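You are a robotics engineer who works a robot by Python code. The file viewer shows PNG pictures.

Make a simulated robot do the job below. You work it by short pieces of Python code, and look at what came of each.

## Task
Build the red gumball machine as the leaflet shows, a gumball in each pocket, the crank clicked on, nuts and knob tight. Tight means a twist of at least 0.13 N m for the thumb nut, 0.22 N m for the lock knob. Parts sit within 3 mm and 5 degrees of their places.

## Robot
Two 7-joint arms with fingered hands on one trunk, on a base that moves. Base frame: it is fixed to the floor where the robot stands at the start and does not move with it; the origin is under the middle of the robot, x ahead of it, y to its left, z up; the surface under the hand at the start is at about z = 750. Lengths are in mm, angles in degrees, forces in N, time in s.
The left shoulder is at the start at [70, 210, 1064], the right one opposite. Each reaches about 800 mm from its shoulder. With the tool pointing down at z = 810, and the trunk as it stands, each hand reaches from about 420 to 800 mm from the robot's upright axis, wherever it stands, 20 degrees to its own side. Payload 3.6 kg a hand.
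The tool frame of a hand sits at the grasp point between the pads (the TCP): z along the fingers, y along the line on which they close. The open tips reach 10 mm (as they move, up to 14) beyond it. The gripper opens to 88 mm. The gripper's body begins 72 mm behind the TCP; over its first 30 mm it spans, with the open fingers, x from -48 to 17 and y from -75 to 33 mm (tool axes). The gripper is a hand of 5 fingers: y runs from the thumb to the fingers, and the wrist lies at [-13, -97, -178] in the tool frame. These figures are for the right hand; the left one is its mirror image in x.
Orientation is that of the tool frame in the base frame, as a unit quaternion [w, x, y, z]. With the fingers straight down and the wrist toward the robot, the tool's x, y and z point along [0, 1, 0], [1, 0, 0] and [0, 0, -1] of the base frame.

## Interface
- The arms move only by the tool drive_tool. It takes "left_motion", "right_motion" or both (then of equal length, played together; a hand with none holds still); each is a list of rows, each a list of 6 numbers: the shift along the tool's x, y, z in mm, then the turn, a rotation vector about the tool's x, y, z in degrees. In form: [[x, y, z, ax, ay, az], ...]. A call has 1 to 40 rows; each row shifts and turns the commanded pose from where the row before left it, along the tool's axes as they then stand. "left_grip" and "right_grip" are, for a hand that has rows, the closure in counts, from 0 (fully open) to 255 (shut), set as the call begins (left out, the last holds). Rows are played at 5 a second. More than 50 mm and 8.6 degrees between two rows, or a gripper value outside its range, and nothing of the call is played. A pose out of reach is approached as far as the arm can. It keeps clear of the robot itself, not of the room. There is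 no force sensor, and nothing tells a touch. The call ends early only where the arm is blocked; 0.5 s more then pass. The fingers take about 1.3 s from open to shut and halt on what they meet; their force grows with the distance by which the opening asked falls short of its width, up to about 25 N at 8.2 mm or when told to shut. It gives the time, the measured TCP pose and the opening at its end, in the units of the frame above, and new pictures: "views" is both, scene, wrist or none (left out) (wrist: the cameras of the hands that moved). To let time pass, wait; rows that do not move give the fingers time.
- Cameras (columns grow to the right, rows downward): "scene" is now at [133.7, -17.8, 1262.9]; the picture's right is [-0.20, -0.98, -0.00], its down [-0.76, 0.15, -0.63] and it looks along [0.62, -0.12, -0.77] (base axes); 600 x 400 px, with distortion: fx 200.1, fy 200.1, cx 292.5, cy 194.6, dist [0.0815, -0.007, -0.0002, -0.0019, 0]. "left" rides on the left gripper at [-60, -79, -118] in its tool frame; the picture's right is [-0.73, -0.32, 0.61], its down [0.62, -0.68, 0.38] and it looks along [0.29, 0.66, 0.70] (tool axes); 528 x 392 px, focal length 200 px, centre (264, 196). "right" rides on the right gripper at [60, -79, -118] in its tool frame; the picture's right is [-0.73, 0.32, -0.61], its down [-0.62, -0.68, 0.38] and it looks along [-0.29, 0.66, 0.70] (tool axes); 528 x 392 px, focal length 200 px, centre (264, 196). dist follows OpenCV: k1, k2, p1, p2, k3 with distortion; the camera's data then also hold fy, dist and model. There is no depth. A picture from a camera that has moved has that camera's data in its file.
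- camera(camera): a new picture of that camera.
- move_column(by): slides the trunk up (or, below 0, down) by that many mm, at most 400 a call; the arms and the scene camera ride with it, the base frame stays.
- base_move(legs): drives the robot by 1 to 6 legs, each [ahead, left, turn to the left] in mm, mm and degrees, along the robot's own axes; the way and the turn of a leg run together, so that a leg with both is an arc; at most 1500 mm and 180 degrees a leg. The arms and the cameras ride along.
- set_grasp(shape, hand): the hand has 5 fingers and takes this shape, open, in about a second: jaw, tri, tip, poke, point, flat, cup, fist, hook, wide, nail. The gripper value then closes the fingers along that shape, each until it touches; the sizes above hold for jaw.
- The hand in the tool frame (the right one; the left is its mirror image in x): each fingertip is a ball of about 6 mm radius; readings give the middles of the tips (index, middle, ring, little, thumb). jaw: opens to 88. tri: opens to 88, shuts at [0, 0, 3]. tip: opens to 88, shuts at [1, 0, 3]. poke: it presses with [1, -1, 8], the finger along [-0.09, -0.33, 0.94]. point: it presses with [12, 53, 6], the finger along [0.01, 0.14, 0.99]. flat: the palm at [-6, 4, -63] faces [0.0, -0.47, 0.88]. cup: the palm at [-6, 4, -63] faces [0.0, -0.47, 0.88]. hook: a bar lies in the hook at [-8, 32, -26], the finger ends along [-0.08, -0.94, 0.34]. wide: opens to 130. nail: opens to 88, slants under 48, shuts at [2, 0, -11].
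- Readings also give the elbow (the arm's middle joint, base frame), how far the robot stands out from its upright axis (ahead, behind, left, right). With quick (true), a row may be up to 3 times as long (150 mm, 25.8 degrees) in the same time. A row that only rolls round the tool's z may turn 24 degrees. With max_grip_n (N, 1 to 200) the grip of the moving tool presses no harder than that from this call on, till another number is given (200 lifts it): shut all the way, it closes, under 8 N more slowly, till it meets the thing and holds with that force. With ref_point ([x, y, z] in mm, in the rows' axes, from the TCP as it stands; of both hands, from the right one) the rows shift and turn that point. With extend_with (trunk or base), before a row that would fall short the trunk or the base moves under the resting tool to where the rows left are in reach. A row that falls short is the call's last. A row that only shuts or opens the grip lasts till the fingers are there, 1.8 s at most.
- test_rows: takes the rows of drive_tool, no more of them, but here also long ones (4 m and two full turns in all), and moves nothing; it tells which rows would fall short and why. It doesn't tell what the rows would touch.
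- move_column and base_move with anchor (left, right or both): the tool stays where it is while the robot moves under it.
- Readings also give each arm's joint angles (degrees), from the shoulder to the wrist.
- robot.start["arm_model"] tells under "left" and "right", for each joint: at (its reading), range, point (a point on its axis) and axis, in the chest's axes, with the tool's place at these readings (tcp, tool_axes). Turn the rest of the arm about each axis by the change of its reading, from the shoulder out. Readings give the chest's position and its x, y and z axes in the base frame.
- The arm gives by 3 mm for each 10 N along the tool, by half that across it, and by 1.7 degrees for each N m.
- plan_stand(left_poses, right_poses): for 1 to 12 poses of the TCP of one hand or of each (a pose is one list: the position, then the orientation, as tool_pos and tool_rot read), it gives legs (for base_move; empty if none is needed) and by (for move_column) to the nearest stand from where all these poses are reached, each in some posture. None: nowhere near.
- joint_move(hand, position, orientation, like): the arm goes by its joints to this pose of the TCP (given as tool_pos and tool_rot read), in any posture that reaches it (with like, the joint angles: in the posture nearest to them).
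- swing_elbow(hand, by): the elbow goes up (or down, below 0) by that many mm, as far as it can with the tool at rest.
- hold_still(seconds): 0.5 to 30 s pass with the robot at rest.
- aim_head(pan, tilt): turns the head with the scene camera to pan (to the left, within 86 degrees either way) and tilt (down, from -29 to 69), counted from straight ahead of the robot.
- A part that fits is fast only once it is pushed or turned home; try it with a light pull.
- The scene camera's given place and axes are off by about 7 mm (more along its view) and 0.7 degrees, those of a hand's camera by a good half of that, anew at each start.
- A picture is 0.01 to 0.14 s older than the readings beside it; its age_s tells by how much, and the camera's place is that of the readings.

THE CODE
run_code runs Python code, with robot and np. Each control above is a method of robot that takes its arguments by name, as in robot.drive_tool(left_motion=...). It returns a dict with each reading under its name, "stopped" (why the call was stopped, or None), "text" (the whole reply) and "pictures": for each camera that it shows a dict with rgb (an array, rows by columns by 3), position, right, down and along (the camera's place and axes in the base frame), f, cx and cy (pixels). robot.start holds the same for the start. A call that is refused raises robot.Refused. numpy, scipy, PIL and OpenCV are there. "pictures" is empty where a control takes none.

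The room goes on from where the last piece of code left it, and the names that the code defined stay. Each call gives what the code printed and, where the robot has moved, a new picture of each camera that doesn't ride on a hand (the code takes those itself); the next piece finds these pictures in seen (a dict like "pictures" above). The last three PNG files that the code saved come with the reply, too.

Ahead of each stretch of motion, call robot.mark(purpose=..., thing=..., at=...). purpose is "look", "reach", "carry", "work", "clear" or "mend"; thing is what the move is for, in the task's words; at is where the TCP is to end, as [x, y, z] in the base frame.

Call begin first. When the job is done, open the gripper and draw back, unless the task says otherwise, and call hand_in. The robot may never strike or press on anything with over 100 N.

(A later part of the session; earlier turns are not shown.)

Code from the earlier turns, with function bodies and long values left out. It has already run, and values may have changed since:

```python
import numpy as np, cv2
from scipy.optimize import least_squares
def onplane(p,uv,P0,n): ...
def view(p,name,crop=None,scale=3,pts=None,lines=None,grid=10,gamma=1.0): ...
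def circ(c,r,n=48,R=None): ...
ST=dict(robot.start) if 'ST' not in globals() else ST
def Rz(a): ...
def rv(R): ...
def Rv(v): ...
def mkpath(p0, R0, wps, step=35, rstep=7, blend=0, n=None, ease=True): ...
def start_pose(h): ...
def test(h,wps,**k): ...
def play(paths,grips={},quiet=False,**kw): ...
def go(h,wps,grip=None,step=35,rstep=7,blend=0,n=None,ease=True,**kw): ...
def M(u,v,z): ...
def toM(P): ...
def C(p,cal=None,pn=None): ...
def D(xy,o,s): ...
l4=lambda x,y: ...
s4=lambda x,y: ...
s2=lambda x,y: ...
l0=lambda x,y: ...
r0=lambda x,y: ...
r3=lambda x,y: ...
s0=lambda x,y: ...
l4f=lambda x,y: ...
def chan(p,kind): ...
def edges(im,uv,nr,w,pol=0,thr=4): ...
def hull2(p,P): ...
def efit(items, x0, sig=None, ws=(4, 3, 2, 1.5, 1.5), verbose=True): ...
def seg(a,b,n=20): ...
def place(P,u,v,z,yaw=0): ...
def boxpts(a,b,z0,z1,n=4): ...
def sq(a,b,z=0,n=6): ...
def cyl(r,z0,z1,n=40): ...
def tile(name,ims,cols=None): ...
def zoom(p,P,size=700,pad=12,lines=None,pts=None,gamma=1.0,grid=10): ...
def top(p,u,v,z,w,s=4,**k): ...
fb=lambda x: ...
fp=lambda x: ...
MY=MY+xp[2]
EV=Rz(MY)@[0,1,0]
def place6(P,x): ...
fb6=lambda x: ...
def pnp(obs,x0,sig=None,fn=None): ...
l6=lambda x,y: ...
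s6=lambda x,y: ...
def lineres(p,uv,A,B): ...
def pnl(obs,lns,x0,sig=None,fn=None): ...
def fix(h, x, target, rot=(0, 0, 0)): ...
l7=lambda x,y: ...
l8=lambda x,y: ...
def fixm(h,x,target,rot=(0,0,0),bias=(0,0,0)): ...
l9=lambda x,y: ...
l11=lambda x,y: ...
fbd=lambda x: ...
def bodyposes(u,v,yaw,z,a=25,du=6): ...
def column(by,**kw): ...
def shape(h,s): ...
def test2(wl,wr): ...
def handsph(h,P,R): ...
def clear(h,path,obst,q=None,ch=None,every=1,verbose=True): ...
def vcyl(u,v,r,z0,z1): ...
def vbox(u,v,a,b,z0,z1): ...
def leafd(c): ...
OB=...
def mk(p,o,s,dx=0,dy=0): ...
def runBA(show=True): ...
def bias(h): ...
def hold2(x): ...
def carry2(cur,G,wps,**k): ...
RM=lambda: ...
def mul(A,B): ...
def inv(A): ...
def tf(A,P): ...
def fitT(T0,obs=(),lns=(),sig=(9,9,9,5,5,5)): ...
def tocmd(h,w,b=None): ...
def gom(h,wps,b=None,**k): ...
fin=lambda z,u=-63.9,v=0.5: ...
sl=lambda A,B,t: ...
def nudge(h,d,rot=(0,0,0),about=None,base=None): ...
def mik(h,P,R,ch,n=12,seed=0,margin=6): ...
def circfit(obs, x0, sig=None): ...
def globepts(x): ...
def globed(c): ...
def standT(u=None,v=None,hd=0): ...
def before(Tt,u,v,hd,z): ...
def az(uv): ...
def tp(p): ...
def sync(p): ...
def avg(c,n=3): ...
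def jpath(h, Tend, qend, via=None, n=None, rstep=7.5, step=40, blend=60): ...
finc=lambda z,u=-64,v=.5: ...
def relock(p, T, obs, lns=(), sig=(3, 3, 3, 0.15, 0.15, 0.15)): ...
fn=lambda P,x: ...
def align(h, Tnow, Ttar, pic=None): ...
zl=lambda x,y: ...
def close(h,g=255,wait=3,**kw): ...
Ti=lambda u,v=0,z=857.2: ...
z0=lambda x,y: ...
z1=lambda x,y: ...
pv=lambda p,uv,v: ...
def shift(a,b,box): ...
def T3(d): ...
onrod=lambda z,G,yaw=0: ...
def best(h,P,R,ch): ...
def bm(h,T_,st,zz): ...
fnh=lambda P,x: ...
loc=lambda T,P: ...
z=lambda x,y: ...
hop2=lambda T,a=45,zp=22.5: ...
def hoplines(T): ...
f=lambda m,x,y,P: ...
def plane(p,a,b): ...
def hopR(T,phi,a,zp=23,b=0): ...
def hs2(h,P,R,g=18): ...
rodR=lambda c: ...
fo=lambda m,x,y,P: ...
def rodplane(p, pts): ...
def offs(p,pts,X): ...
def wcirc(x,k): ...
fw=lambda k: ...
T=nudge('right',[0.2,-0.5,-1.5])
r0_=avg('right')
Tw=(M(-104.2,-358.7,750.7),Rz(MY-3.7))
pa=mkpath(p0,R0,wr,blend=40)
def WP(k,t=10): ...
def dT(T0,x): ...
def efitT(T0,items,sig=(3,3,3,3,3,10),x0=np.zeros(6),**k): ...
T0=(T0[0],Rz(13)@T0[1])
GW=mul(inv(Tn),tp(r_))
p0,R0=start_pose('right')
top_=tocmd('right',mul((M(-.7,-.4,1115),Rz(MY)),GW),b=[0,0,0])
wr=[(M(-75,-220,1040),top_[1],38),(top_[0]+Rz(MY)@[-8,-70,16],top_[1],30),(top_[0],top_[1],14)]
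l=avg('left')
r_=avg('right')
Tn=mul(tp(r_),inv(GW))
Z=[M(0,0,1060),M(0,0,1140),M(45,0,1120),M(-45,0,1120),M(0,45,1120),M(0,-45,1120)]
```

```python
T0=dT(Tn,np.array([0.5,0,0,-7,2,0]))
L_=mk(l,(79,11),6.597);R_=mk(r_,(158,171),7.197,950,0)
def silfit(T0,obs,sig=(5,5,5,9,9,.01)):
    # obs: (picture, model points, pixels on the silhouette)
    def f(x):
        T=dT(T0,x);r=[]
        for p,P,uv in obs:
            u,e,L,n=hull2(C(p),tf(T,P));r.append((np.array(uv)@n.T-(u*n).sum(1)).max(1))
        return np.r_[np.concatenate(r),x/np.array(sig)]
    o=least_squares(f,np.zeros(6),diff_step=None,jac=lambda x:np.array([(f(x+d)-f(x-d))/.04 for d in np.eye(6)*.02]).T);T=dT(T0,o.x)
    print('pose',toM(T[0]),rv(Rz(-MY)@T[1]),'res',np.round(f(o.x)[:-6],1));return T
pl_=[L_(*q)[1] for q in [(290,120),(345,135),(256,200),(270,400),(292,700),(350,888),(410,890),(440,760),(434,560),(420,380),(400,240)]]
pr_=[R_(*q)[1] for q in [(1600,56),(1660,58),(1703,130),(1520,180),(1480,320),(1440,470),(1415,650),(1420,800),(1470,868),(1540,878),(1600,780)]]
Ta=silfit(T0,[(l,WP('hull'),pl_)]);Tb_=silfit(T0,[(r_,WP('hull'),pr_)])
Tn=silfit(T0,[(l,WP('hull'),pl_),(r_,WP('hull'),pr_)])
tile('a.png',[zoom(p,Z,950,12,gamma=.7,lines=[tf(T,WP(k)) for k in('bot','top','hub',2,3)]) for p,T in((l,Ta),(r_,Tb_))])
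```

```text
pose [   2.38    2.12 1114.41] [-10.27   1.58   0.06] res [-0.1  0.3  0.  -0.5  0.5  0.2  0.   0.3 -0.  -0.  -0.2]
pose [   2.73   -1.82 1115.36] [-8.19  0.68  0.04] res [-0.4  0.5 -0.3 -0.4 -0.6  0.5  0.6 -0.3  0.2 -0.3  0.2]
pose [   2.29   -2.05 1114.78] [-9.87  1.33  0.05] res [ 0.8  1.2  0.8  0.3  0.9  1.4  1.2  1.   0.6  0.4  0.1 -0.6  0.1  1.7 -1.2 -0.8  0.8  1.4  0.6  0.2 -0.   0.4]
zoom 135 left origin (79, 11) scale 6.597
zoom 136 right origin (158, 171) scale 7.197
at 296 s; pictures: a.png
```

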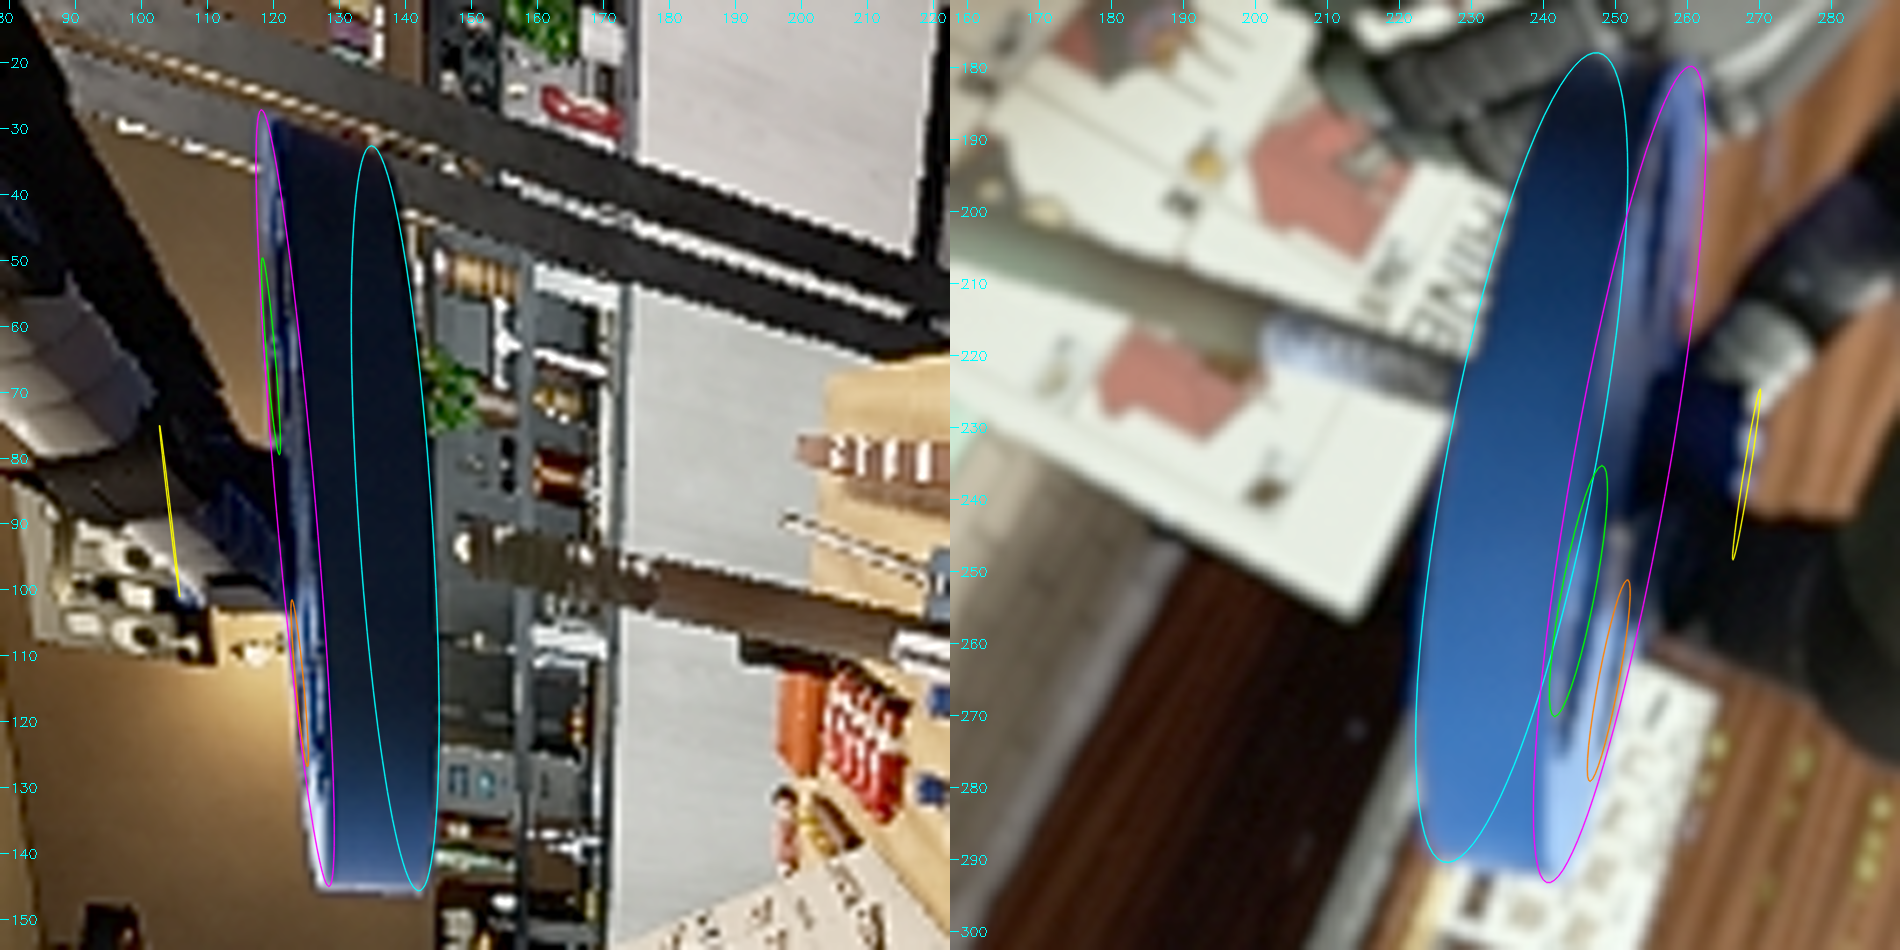

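```python
nl,el=offs(l,[L_(470,551)[1],L_(660,588)[1],L_(860,624)[1]],Ta[0])
nr,er=offs(r_,[R_(1440,381)[1],R_(1260,328)[1],R_(1100,271)[1],R_(970,226)[1]],Tb_[0])
off=np.linalg.solve(np.array([nl[:2],nr[:2]]),[el[:2].mean(),er[:2].mean()]);print('hole - rod',off)
print('rod top z',toM(onplane(C(l),L_(458,549)[1],M(0,0,0),EV)))
Tn=(Tb_[0],Rz(MY)@Rv([-9.2,1.1,1.5]))
Tt=(Tn[0]+Rz(MY)@[-off[0],-off[1],-3],Rz(MY))
go('right',[align('right',Tn,Tt,r_)],rstep=3)
GW=mul(inv(Tn),tp(r_))
l=avg('left');r_=avg('right');print(l['id'],r_['id'],ST['right_fingertips'])
Tn=mul(tp(r_),inv(GW));print(toM(Tn[0]),rv(Rz(-MY)@Tn[1]))
tile('a.png',[zoom(p,Z,950,12,gamma=.7) for p in(l,r_)])
```

```text
left offset [1.97 2.35 3.19] normal [1.   0.02 0.  ]
right offset [-2.51 -2.16 -2.9  -3.38] normal [-0.31  0.95  0.  ]
hole - rod [ 2.19 -1.74]
rod top z [   0.51    0.   1107.02]
right pos [ 384.5   -9.8 1131.1] gap 12.6 q [48.9, 22.7, -78.7, 112.7, -5.9, -58.1, 7.5] elb [99.0, -329.0, 1206.0] chestz 1395.7 t 297.6
   meas-cmd [-0.61 -1.45  0.17] rot [-0.15 -0.2  -0.03]
137 138 [[1.2, 10.8, 2.9], [-6.8, -2.1, -50.3], [-21.2, -3.5, -54.7], [-30.8, -4.9, -58.7], [2.3, -12.1, 2.3]]
[   0.34   -0.23 1112.92] [ 0.11 -0.08 -0.03]
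zoom 137 left origin (79, 11) scale 6.597
zoom 138 right origin (156, 172) scale 6.985
at 298 s; pictures: scene, a.png
```

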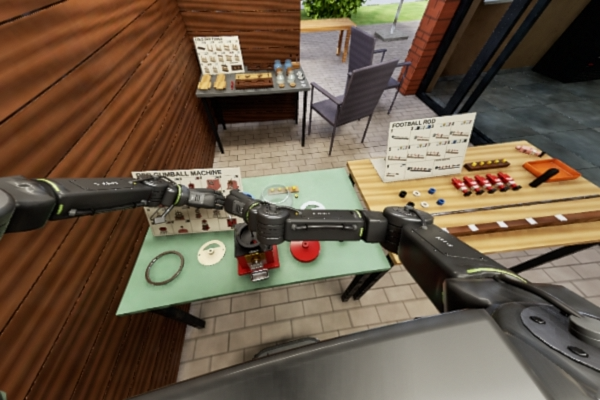

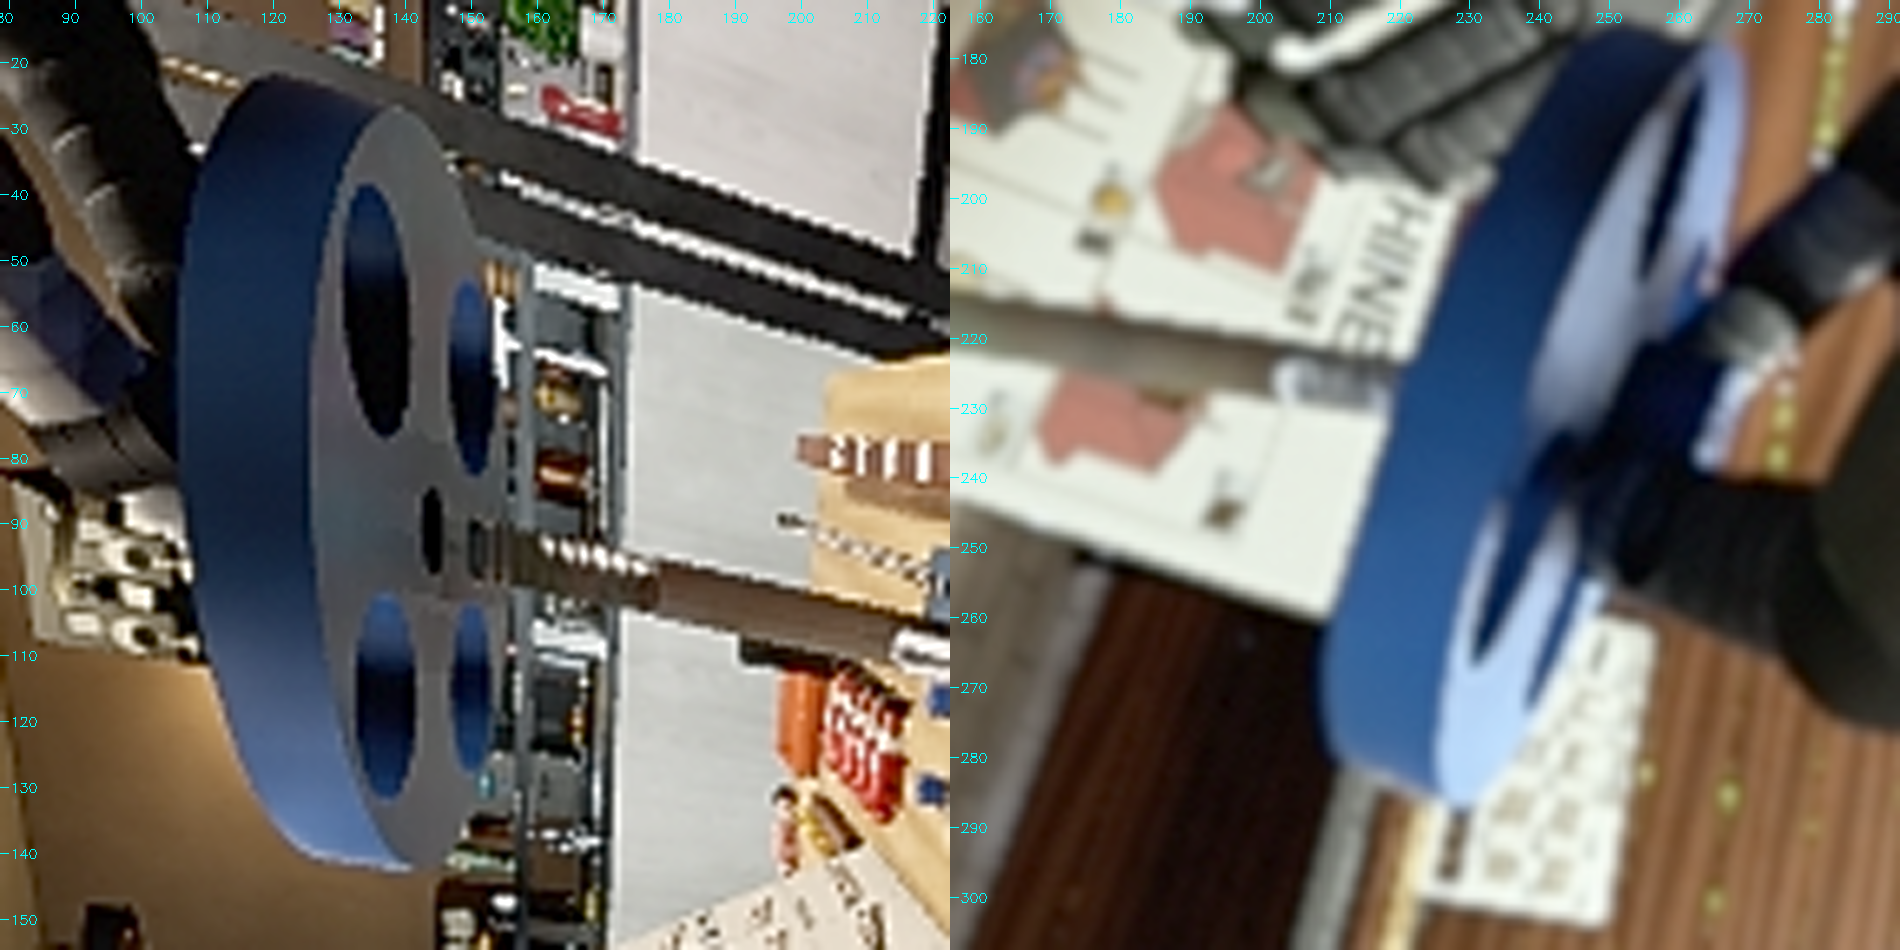

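```python
play({'right':[start_pose('right')]*3},max_grip_n=8)
l=avg('left');r_=avg('right');print(l['id'],r_['id'],ST['right_fingertips'])
tile('a.png',[zoom(p,Z,950,12,gamma=.7) for p in(l,r_)])
```

```text
right pos [ 384.6   -9.9 1131.1] gap 14.6 q [48.8, 22.7, -78.6, 112.7, -6.0, -58.1, 7.6] elb [100.0, -328.3, 1203.3] chestz 1395.7 t 298.8
   meas-cmd [-0.51 -1.55  0.17] rot [-0.18 -0.29 -0.02]
139 140 [[1.2, 10.8, 2.9], [-6.8, -2.1, -50.3], [-21.2, -3.5, -54.7], [-30.8, -4.9, -58.7], [0.9, -13.9, 2.1]]
zoom 139 left origin (79, 11) scale 6.597
zoom 140 right origin (156, 172) scale 6.985
at 299 s; pictures: scene, a.png
```

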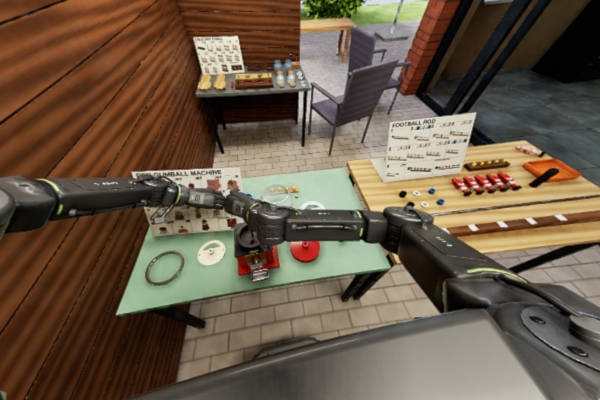

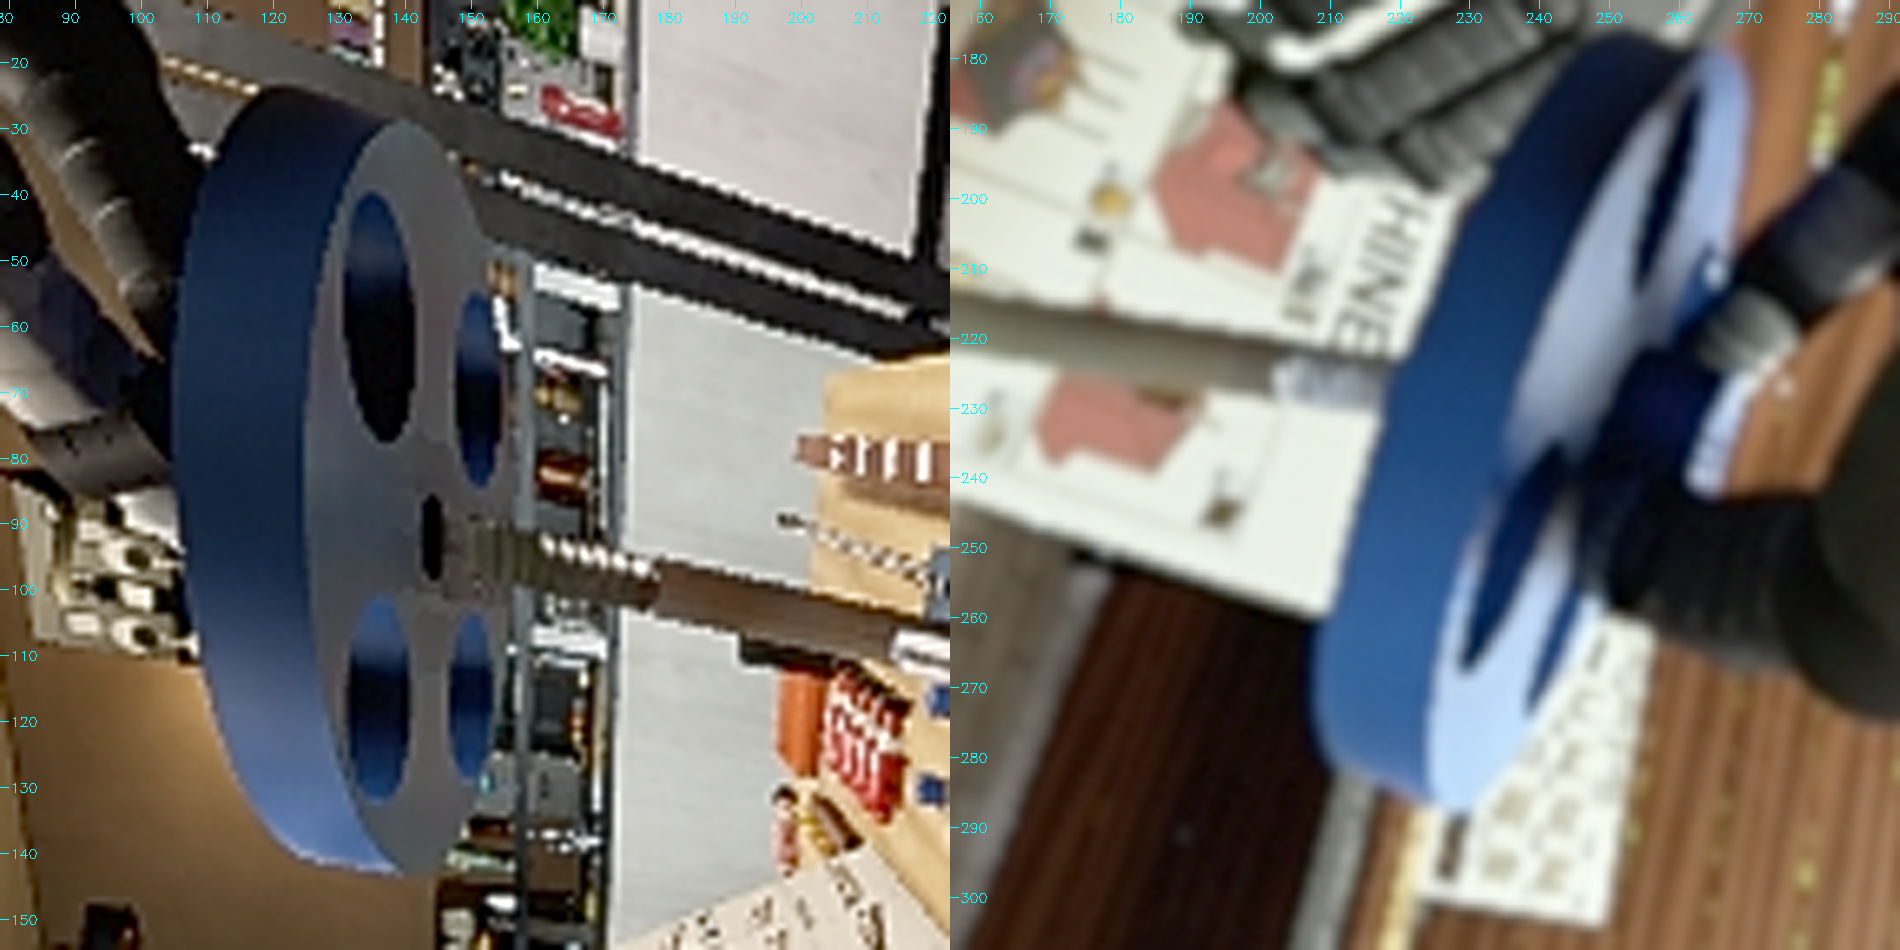

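```python
def fitwheel(T0,l,r_,show=True):
    Ta=efitT(T0,[(l,WP('hull'),'hull','blue',1)]+[(l,WP(k,0),'line','rgb',0) for k in range(4)]+[(l,circ([0,0,0],4.6,24),'line','gray',0)],sig=(3,5,3,4,4,5))
    Tb=efitT(T0,[(r_,WP('hull'),'hull','rgb',0,lambda uv:(uv[:,0]<240)|(uv[:,1]<205)),(r_,WP('top')[35:75],'line','rgb',0),(r_,WP(2),'line','rgb',0),(r_,WP(1),'line','rgb',0)],sig=(3,3,3,4,4,5))
    if show: tile('a.png',[zoom(p,Z,950,12,gamma=.7,lines=[tf(T,P) for P in Ps]) for p,T,Ps in((l,Ta,[WP('bot'),WP('top'),circ([0,0,0],4.6,24)]+[WP(k,0) for k in range(4)]),(r_,Tb,[WP(k) for k in('bot','top','hub',1,2,3)]))])
    return Ta,Tb
T0=(M(-.5,3.5,1112.5),Rz(MY)@Rv([11,-1,0]))
Ta,Tb_=fitwheel(T0,l,r_)
```

```text
fit [ 0.    4.48 -3.09  0.72 -0.97  2.17] sd [0.14 0.76 0.11 0.2  0.19 0.53] n,med [(121, 0.2), (35, 0.61), (36, 0.35), (36, 0.33), (35, 0.17), (25, 0.18)]
pose [  -0.5     7.98 1109.41] [11.74 -1.75  2.25]
fit [-1.41 -1.46 -1.1   0.87 -0.5   1.76] sd [0.54 0.17 0.14 0.18 0.3  0.83] n,med [(126, 0.17), (36, 0.2), (35, 0.34), (33, 0.54)]
pose [  -1.91    2.04 1111.4 ] [11.88 -1.33  1.8 ]
zoom 139 left origin (79, 11) scale 6.597
zoom 140 right origin (156, 172) scale 6.985
at 299 s; pictures: a.png
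```

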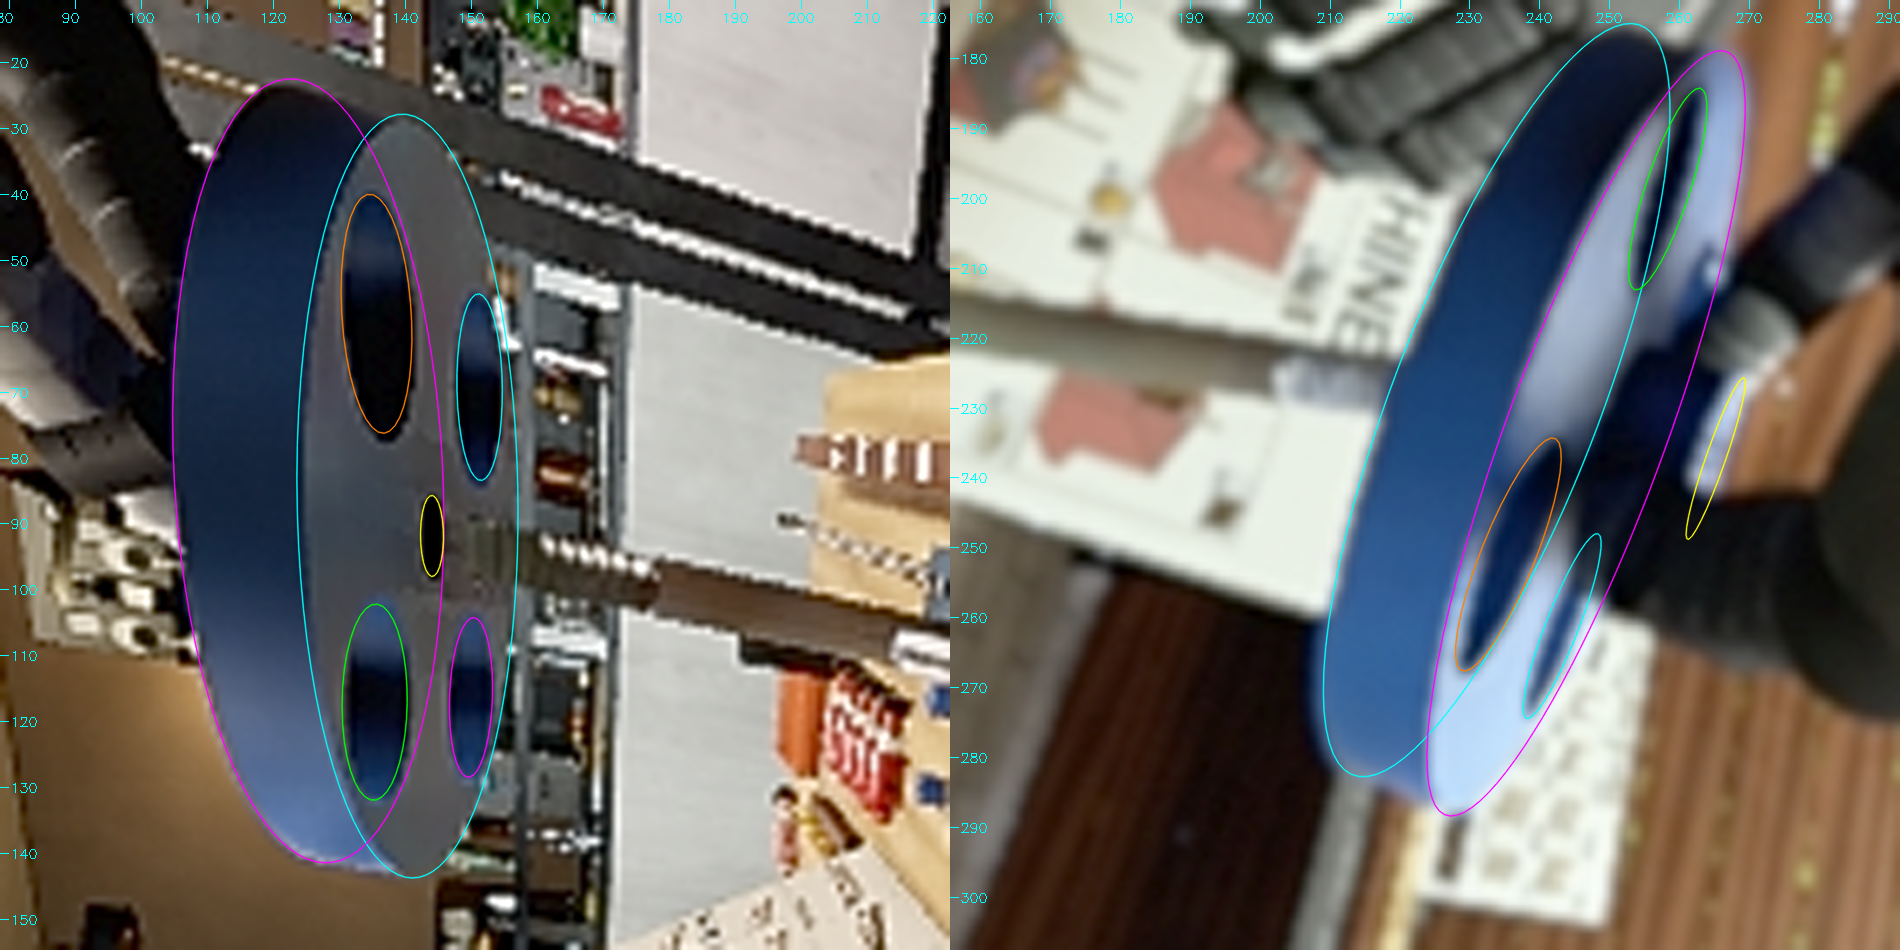

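```python
L_=mk(l,(79,11),6.597);R_=mk(r_,(156,172),6.985,950,0)
RODL=[L_(470,551)[1],L_(660,586)[1],L_(860,622)[1]]
nl,el=offs(l,RODL,Ta[0])
nr,er=offs(r_,[R_(1380,383)[1],R_(1270,368)[1],R_(1100,343)[1],R_(960,322)[1]],Tb_[0])
off=np.linalg.solve(np.array([nl[:2],nr[:2]]),[el[:2].mean(),er[:2].mean()]);print('hole - rod',off)
Tn=(Tb_[0],Rz(MY)@Rv([11.8,-1.5,2.0]))
Tt=(Tn[0]+Rz(MY)@[-off[0],-off[1],0.5],Rz(MY))
go('right',[align('right',Tn,Tt,r_)],rstep=2.5)
GW=mul(inv(Tn),tp(r_))
l=avg('left');r_=avg('right');print(l['id'],r_['id'],ST['right_fingertips'])
Tn=mul(tp(r_),inv(GW));print(toM(Tn[0]),rv(Rz(-MY)@Tn[1]))
Ta,Tb_=fitwheel(Tn,l,r_)
```

```text
left offset [-0.8  -0.19  0.64] normal [1.   0.02 0.  ]
right offset [1.77 1.96 2.05 2.08] normal [-0.3   0.95  0.  ]
hole - rod [-0.53  1.79]
right pos [ 386.6   -7.1 1132.5] gap 16.0 q [53.7, 17.6, -81.0, 110.5, 1.1, -70.0, -0.1] elb [125.3, -302.2, 1221.0] chestz 1395.7 t 300.8
   meas-cmd [ 0.18 -0.42  1.01] rot [ 0.19  0.02 -0.01]
141 142 [[-0.4, 11.7, 3.1], [-6.8, -2.1, -50.3], [-21.2, -3.5, -54.7], [-30.8, -4.9, -58.7], [1.1, -13.1, 2.3]]
[  -3.75    0.34 1112.4 ] [ 0.17  0.39 -0.18]
fit [-0.08  6.29 -0.14 -4.6   0.24  0.06] sd [0.47 2.12 0.19 0.2  0.27 4.98] n,med [(117, 0.33), (36, 0.16), (26, 0.22), (23, 0.21), (37, 0.1), (25, 0.13)]
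pose [  -3.83    6.63 1112.26] [-4.43  0.62 -0.14]
fit [ 0.48  0.42  0.31 -0.63  0.23 -0.74] sd [0.58 0.18 0.16 0.19 0.27 0.84] n,med [(120, 0.2), (35, 0.18), (35, 0.41), (33, 0.37)]
pose [  -3.27    0.76 1112.7 ] [-0.46  0.61 -0.92]
zoom 141 left origin (79, 11) scale 6.597
zoom 142 right origin (162, 173) scale 7.308
at 301 s; pictures: scene, a.png
```

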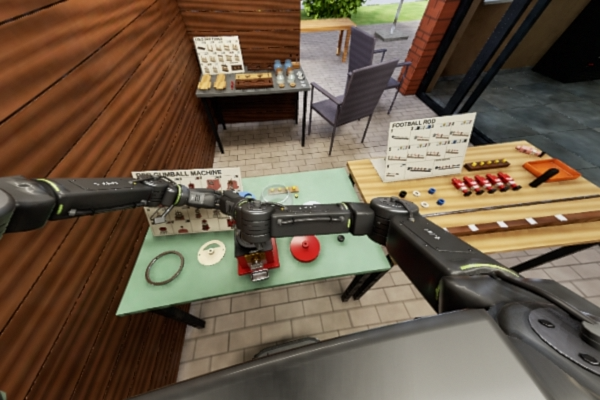

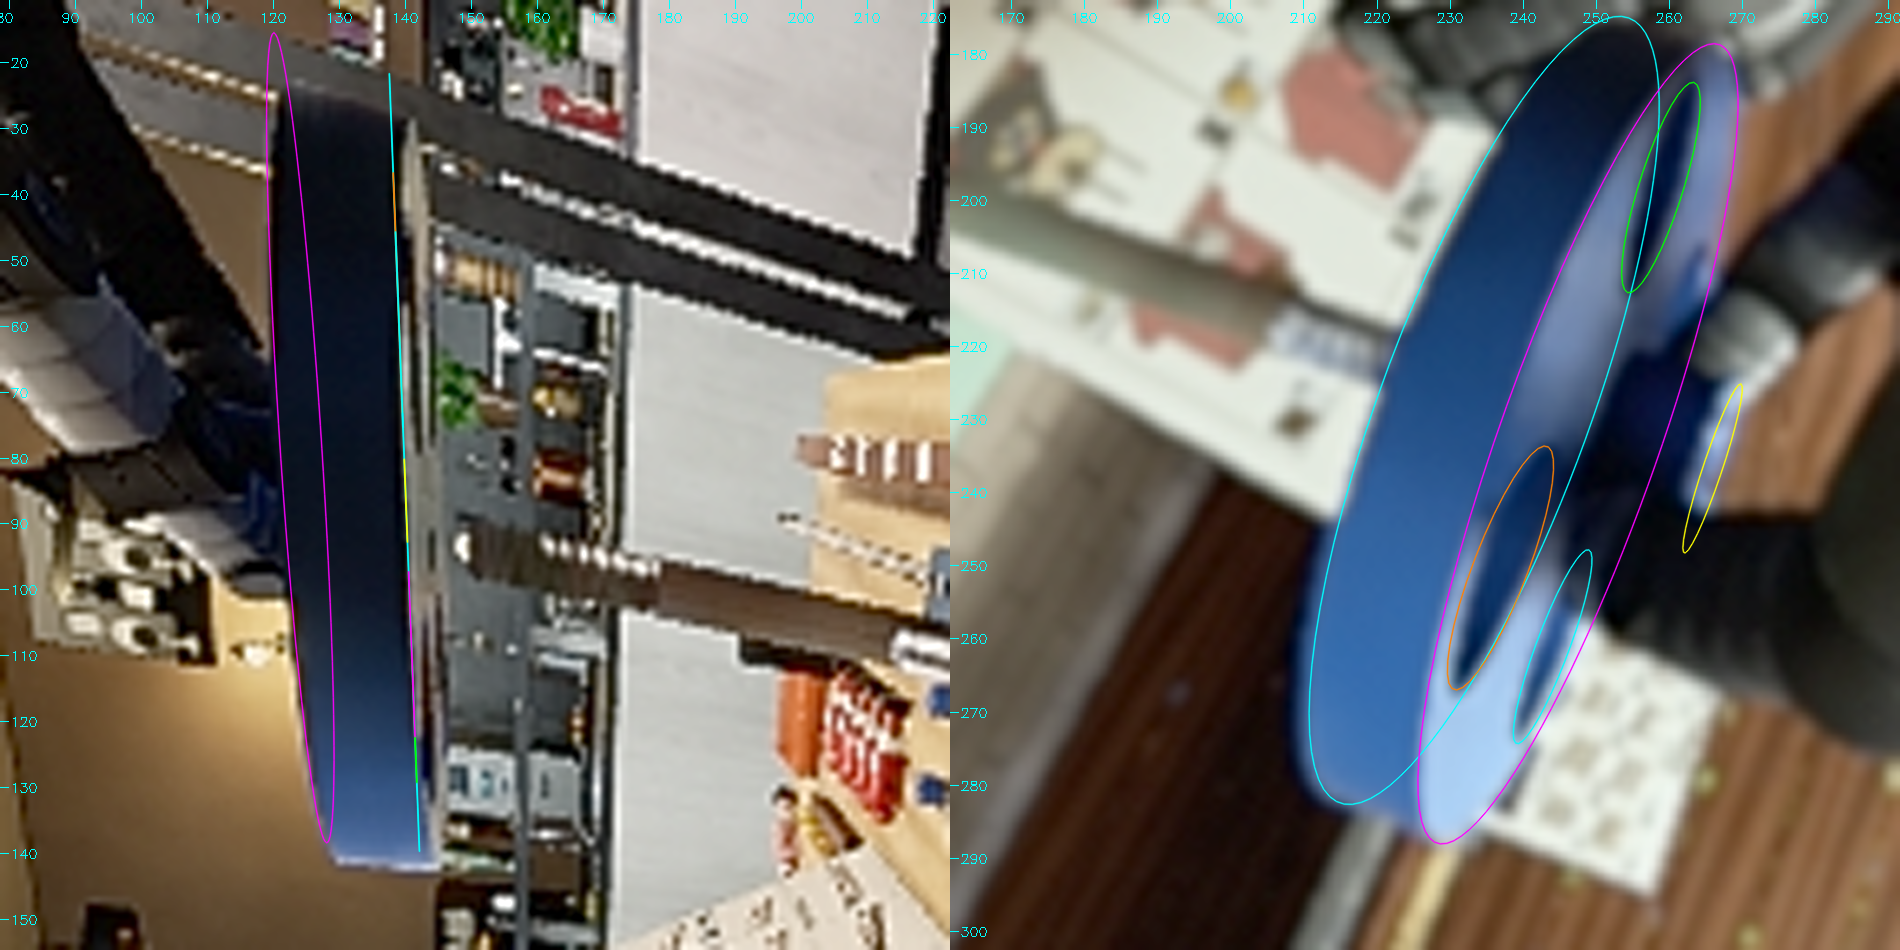

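```python
L_=mk(l,(79,11),6.597);R_=mk(r_,(162,173),7.308,950,0)
Ta=silfit(Tb_,[(l,WP('hull'),[L_(*q)[1] for q in [(310,95),(380,110),(345,863),(420,869),(274,400),(290,620)]])],sig=(5,9,5,.3,.5,.01))
nl,el=offs(l,RODL,Ta[0])
nr,er=offs(r_,[R_(1380,355)[1],R_(1270,322)[1],R_(1100,258)[1],R_(970,212)[1]],Tb_[0])
off=np.linalg.solve(np.array([nl[:2],nr[:2]]),[el[:2].mean(),er[:2].mean()]);print('hole - rod',off)
```

```text
pose [  -0.69    2.86 1110.24] [-0.47  0.63 -0.92] res [-0.5  0.6  0.2 -0.1 -0.  -0.1]
left offset [-1.09 -0.47  0.39] normal [1.   0.02 0.  ]
right offset [0.52 1.15 0.83 0.88] normal [-0.24  0.97  0.  ]
hole - rod [-0.79  0.67]
at 301 s; pictures: none, as the robot has not moved
```

```python
T1=nudge('right',[0.9,-0.6,-2]);T2=nudge('right',[0.9,-0.6,-14])
r0_=r_
go('right',[T1+(2,),T2+(3.5,)])
l=avg('left');r_=avg('right');print(l['id'],r_['id'],ST['right_fingertips'])
print(shift(r0_,r_,(228,215,268,275)))
Tn=mul(mul(tp(r_),inv(tp(r0_))),Tb_)
tile('a.png',[zoom(l,Z,950,12,gamma=.7),view(C(r_),None,(162,173,292,303),7.3,gamma=.7,lines=[tf(Tn,WP(k)) for k in('bot','top')])])
```

```text
right pos [ 389.2   -7.9 1116.2] gap 16.0 q [53.2, 17.7, -82.5, 108.7, -0.5, -68.1, 1.4] elb [122.5, -304.4, 1219.1] chestz 1396.2 t 302.6
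   meas-cmd [ 2.01 -0.46 -1.29] rot [ 0.19  0.02 -0.01]
143 144 [[-0.4, 11.7, 3.1], [-6.8, -2.1, -50.3], [-21.2, -3.5, -54.7], [-30.8, -4.9, -58.7], [1.1, -13.1, 2.3]]
(array([0., 0.]), 0.99)
zoom 143 left origin (79, 11) scale 6.597
at 303 s; pictures: scene, a.png
```

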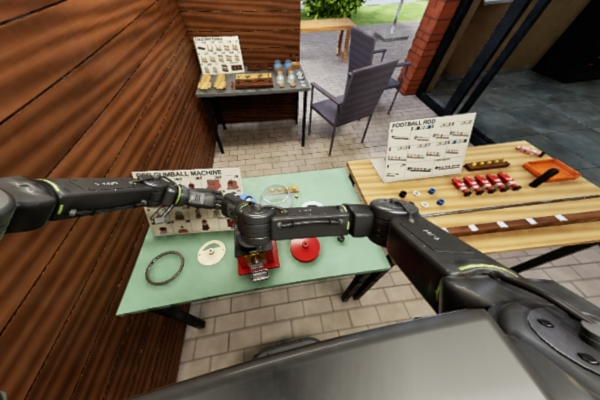

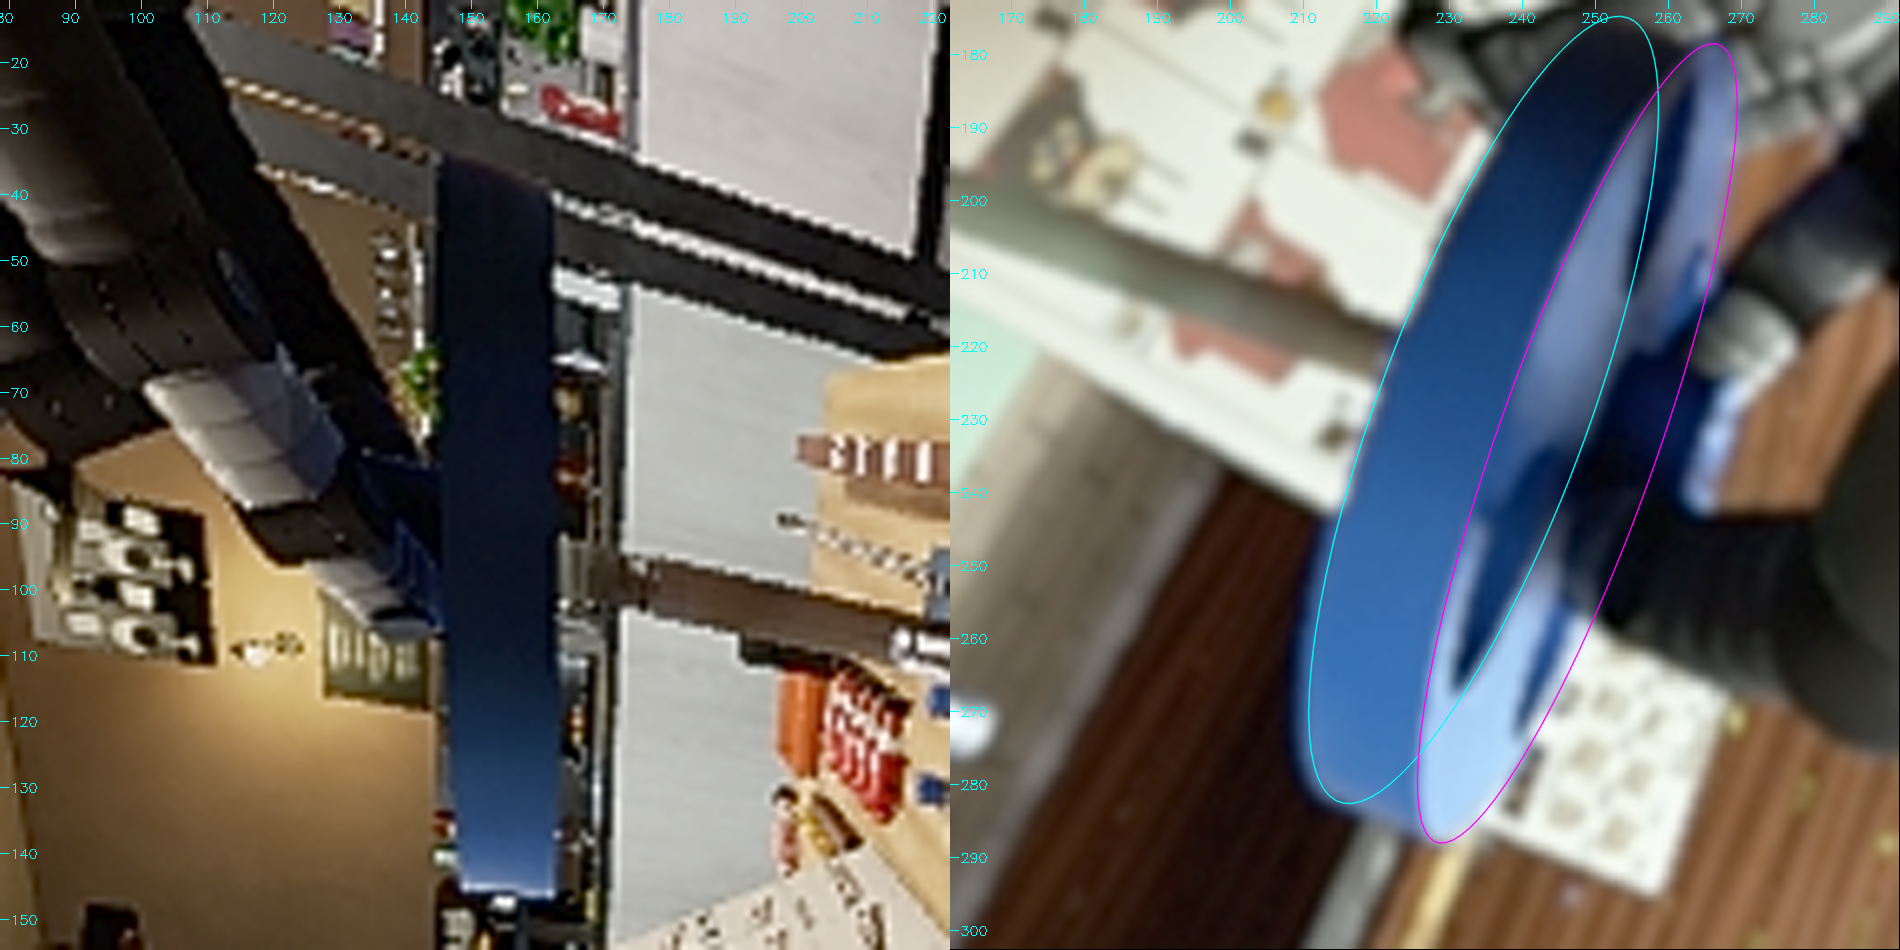

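```python
go('right',[nudge('right',[-0.3,0,-25])+(9,),nudge('right',[-0.5,0.5,-168])+(20,)])
l=avg('left');r_=avg('right');print(l['id'],r_['id'],ST['right_fingertips'])
Tn=mul(mul(tp(r_),inv(tp(r0_))),Tb_);print(toM(Tn[0]),rv(Rz(-MY)@Tn[1]))
Z2=[M(0,0,900),M(0,0,950),M(55,0,925),M(-55,0,925),M(0,55,925),M(0,-55,925)]
tile('a.png',[zoom(l,Z2,950,12,gamma=.6),view(C(r_),None,(132,143,312,323),5.27,gamma=.6,lines=[tf(Tn,WP(k)) for k in('bot','top')])])
```

```text
right pos [386.6  -8.2 948.3] gap 15.6 q [38.9, 12.8, -87.3, 82.3, -23.3, -47.4, 15.1] elb [77.6, -268.6, 1154.1] chestz 1395.2 t 305.4
   meas-cmd [-0.19 -1.34 -1.19] rot [ 0.26  0.1  -0.12]
145 146 [[-0.3, 11.0, 2.5], [-6.8, -2.1, -50.3], [-21.2, -3.5, -54.7], [-30.8, -4.9, -58.7], [1.4, -14.6, 1.9]]
[ -2.14  -0.39 929.1 ] [-0.49  0.61 -0.89]
zoom 145 left origin (261, 68) scale 8.482
at 305 s; pictures: scene, a.png
```

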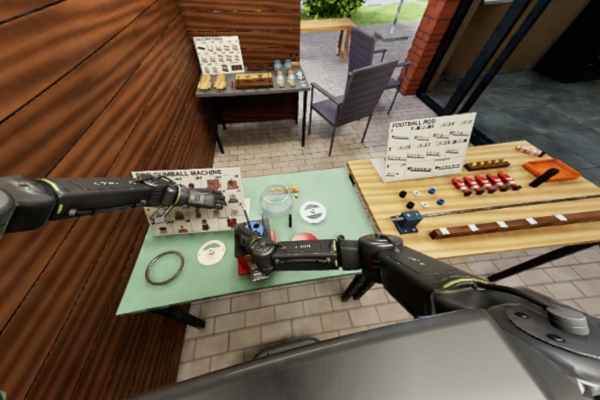

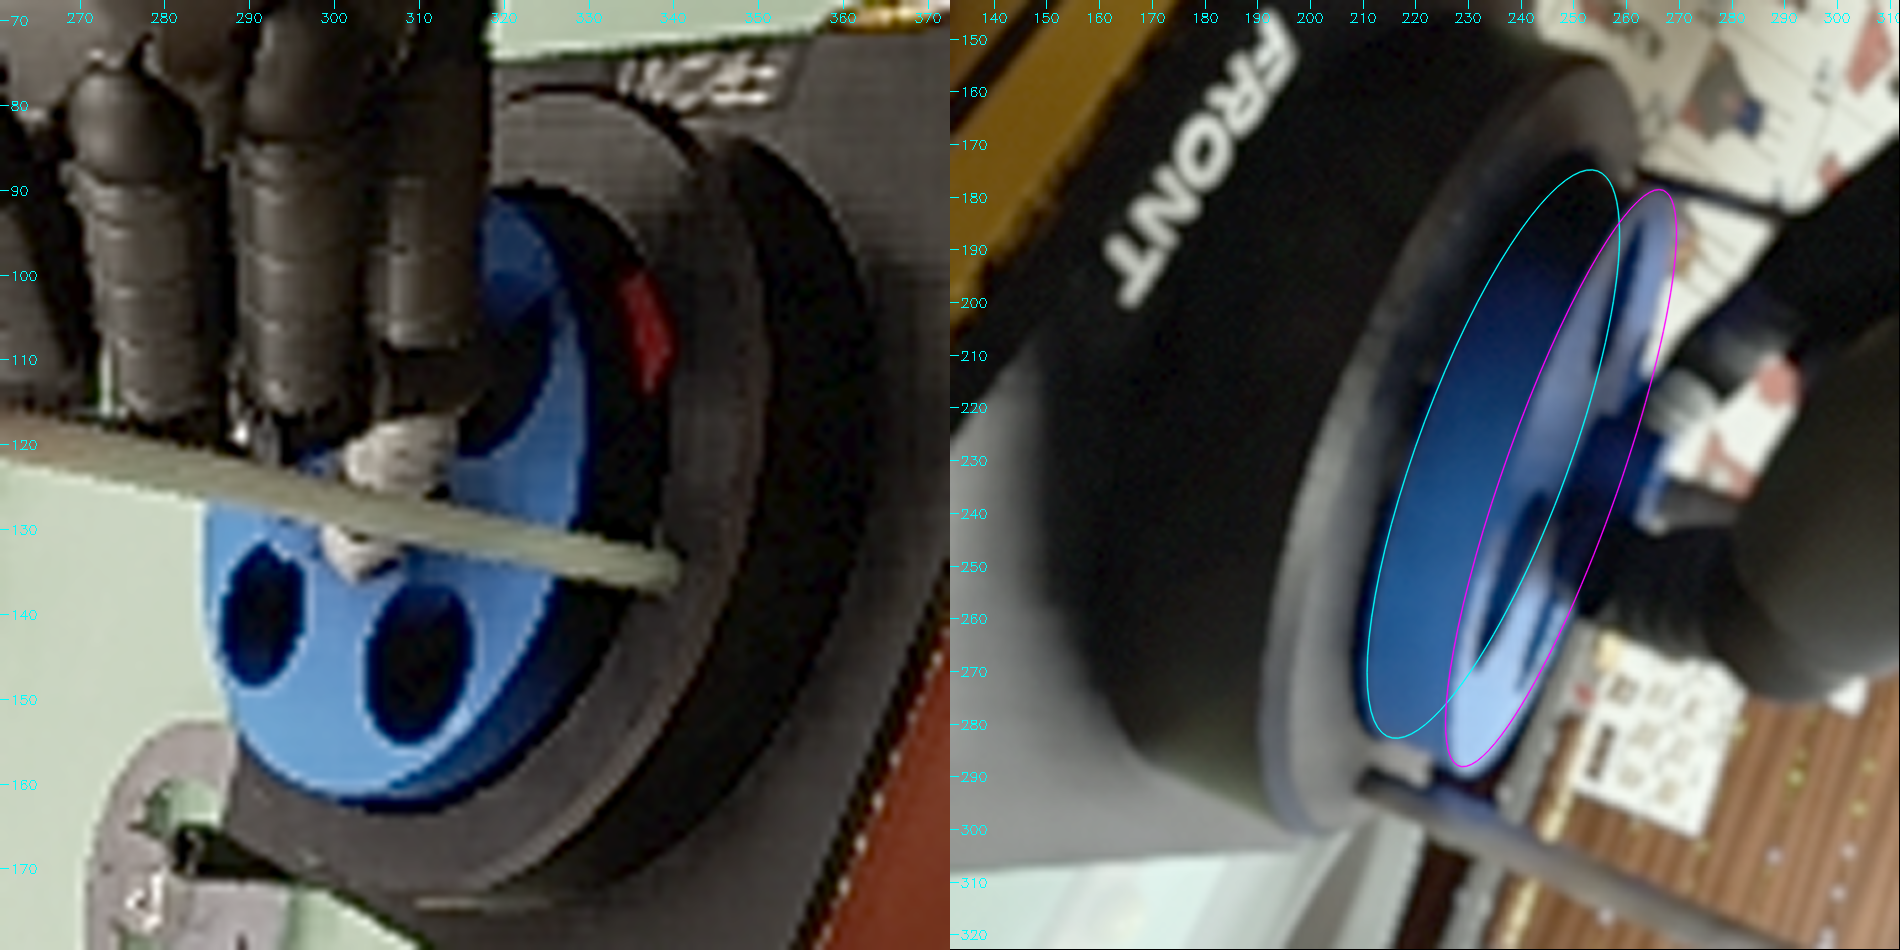

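```python
Tb2=efitT(Tn,[(r_,WP('hull'),'hull','blue',1,lambda uv:(uv[:,0]<240)|(uv[:,1]<205)),(r_,WP('top')[35:75],'line','rgb',0),(r_,WP(2),'line','rgb',0),(r_,WP(1),'line','rgb',0)],sig=(3,3,3,4,4,5))
Ta=efitT(Tn,[(l,WP('top'),'line','blue',0,lambda uv:(uv[:,1]>135)|(uv[:,0]>322)),(l,WP(0),'line','gray',0),(l,WP(3),'line','gray',0)],sig=(3,3,1,1,1,5))
```

```text
fit [-2.26 -0.75  0.51 -1.06  0.46  2.11] sd [0.95 0.2  0.18 0.22 0.37 1.  ] n,med [(104, 0.47), (39, 0.29), (34, 0.41), (31, 0.25)]
pose [ -4.41  -1.14 929.61] [-1.57  1.05  1.22]
fit [ 3.3   0.59  0.58 -1.43  0.05  2.43] sd [0.31 1.08 0.84 0.53 0.62 0.79] n,med [(56, 0.14), (37, 0.24), (37, 0.31)]
pose [  1.16   0.21 929.68] [-1.93  0.63  1.54]
at 305 s; pictures: none, as the robot has not moved
```

```python
r1_=r_
go('right',[nudge('right',[0,0,-14],(0,0,-1.4))+(6,),nudge('right',[0,0,-27],(0,0,-1.4))+(4,)])
l=avg('left');r_=avg('right');print(l['id'],r_['id'],ST['right_fingertips'])
Tn=mul(mul(tp(r_),inv(tp(r1_))),Tb2);print(toM(Tn[0]),rv(Rz(-MY)@Tn[1]))
Tc=efitT((M(0.5,0.3,902.5),Rz(MY)),[(l,WP('top'),'line','blue',0,lambda uv:(uv[:,1]>142)&(uv[:,0]<322)),(l,WP(0),'line','gray',0),(l,WP(3),'line','gray',0)],sig=(1,.5,5,1,1,5))
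tile('a.png',[zoom(l,Z2,950,12,gamma=.6,lines=[tf(Tc,WP(k)) for k in('top',0,3)]),view(C(r_),None,(132,143,312,323),5.27,gamma=.6,lines=[tf(Tn,WP(k)) for k in('top','hub')])])
```

```text
right pos [386.8  -7.3 923. ] gap 15.7 q [36.4, 10.2, -86.7, 75.7, -28.0, -44.9, 18.7] elb [72.5, -254.1, 1149.0] chestz 1394.5 t 307.3
   meas-cmd [ 0.01 -0.44  0.51] rot [-0.05 -0.1   0.22]
147 148 [[-0.3, 11.0, 2.5], [-6.8, -2.1, -50.3], [-21.2, -3.5, -54.7], [-30.8, -4.9, -58.7], [-0.4, -14.2, 2.2]]
[ -4.44  -0.39 904.9 ] [-1.53  0.96  0.05]
fit [ 0.63  0.03  3.78 -0.29 -0.08  1.54] sd [0.3  0.49 0.66 0.72 0.93 0.96] n,med [(20, 0.15), (29, 0.21), (35, 0.27)]
pose [  1.13   0.33 906.28] [-0.29 -0.08  1.54]
zoom 147 left origin (261, 68) scale 8.482
at 307 s; pictures: scene, a.png
```

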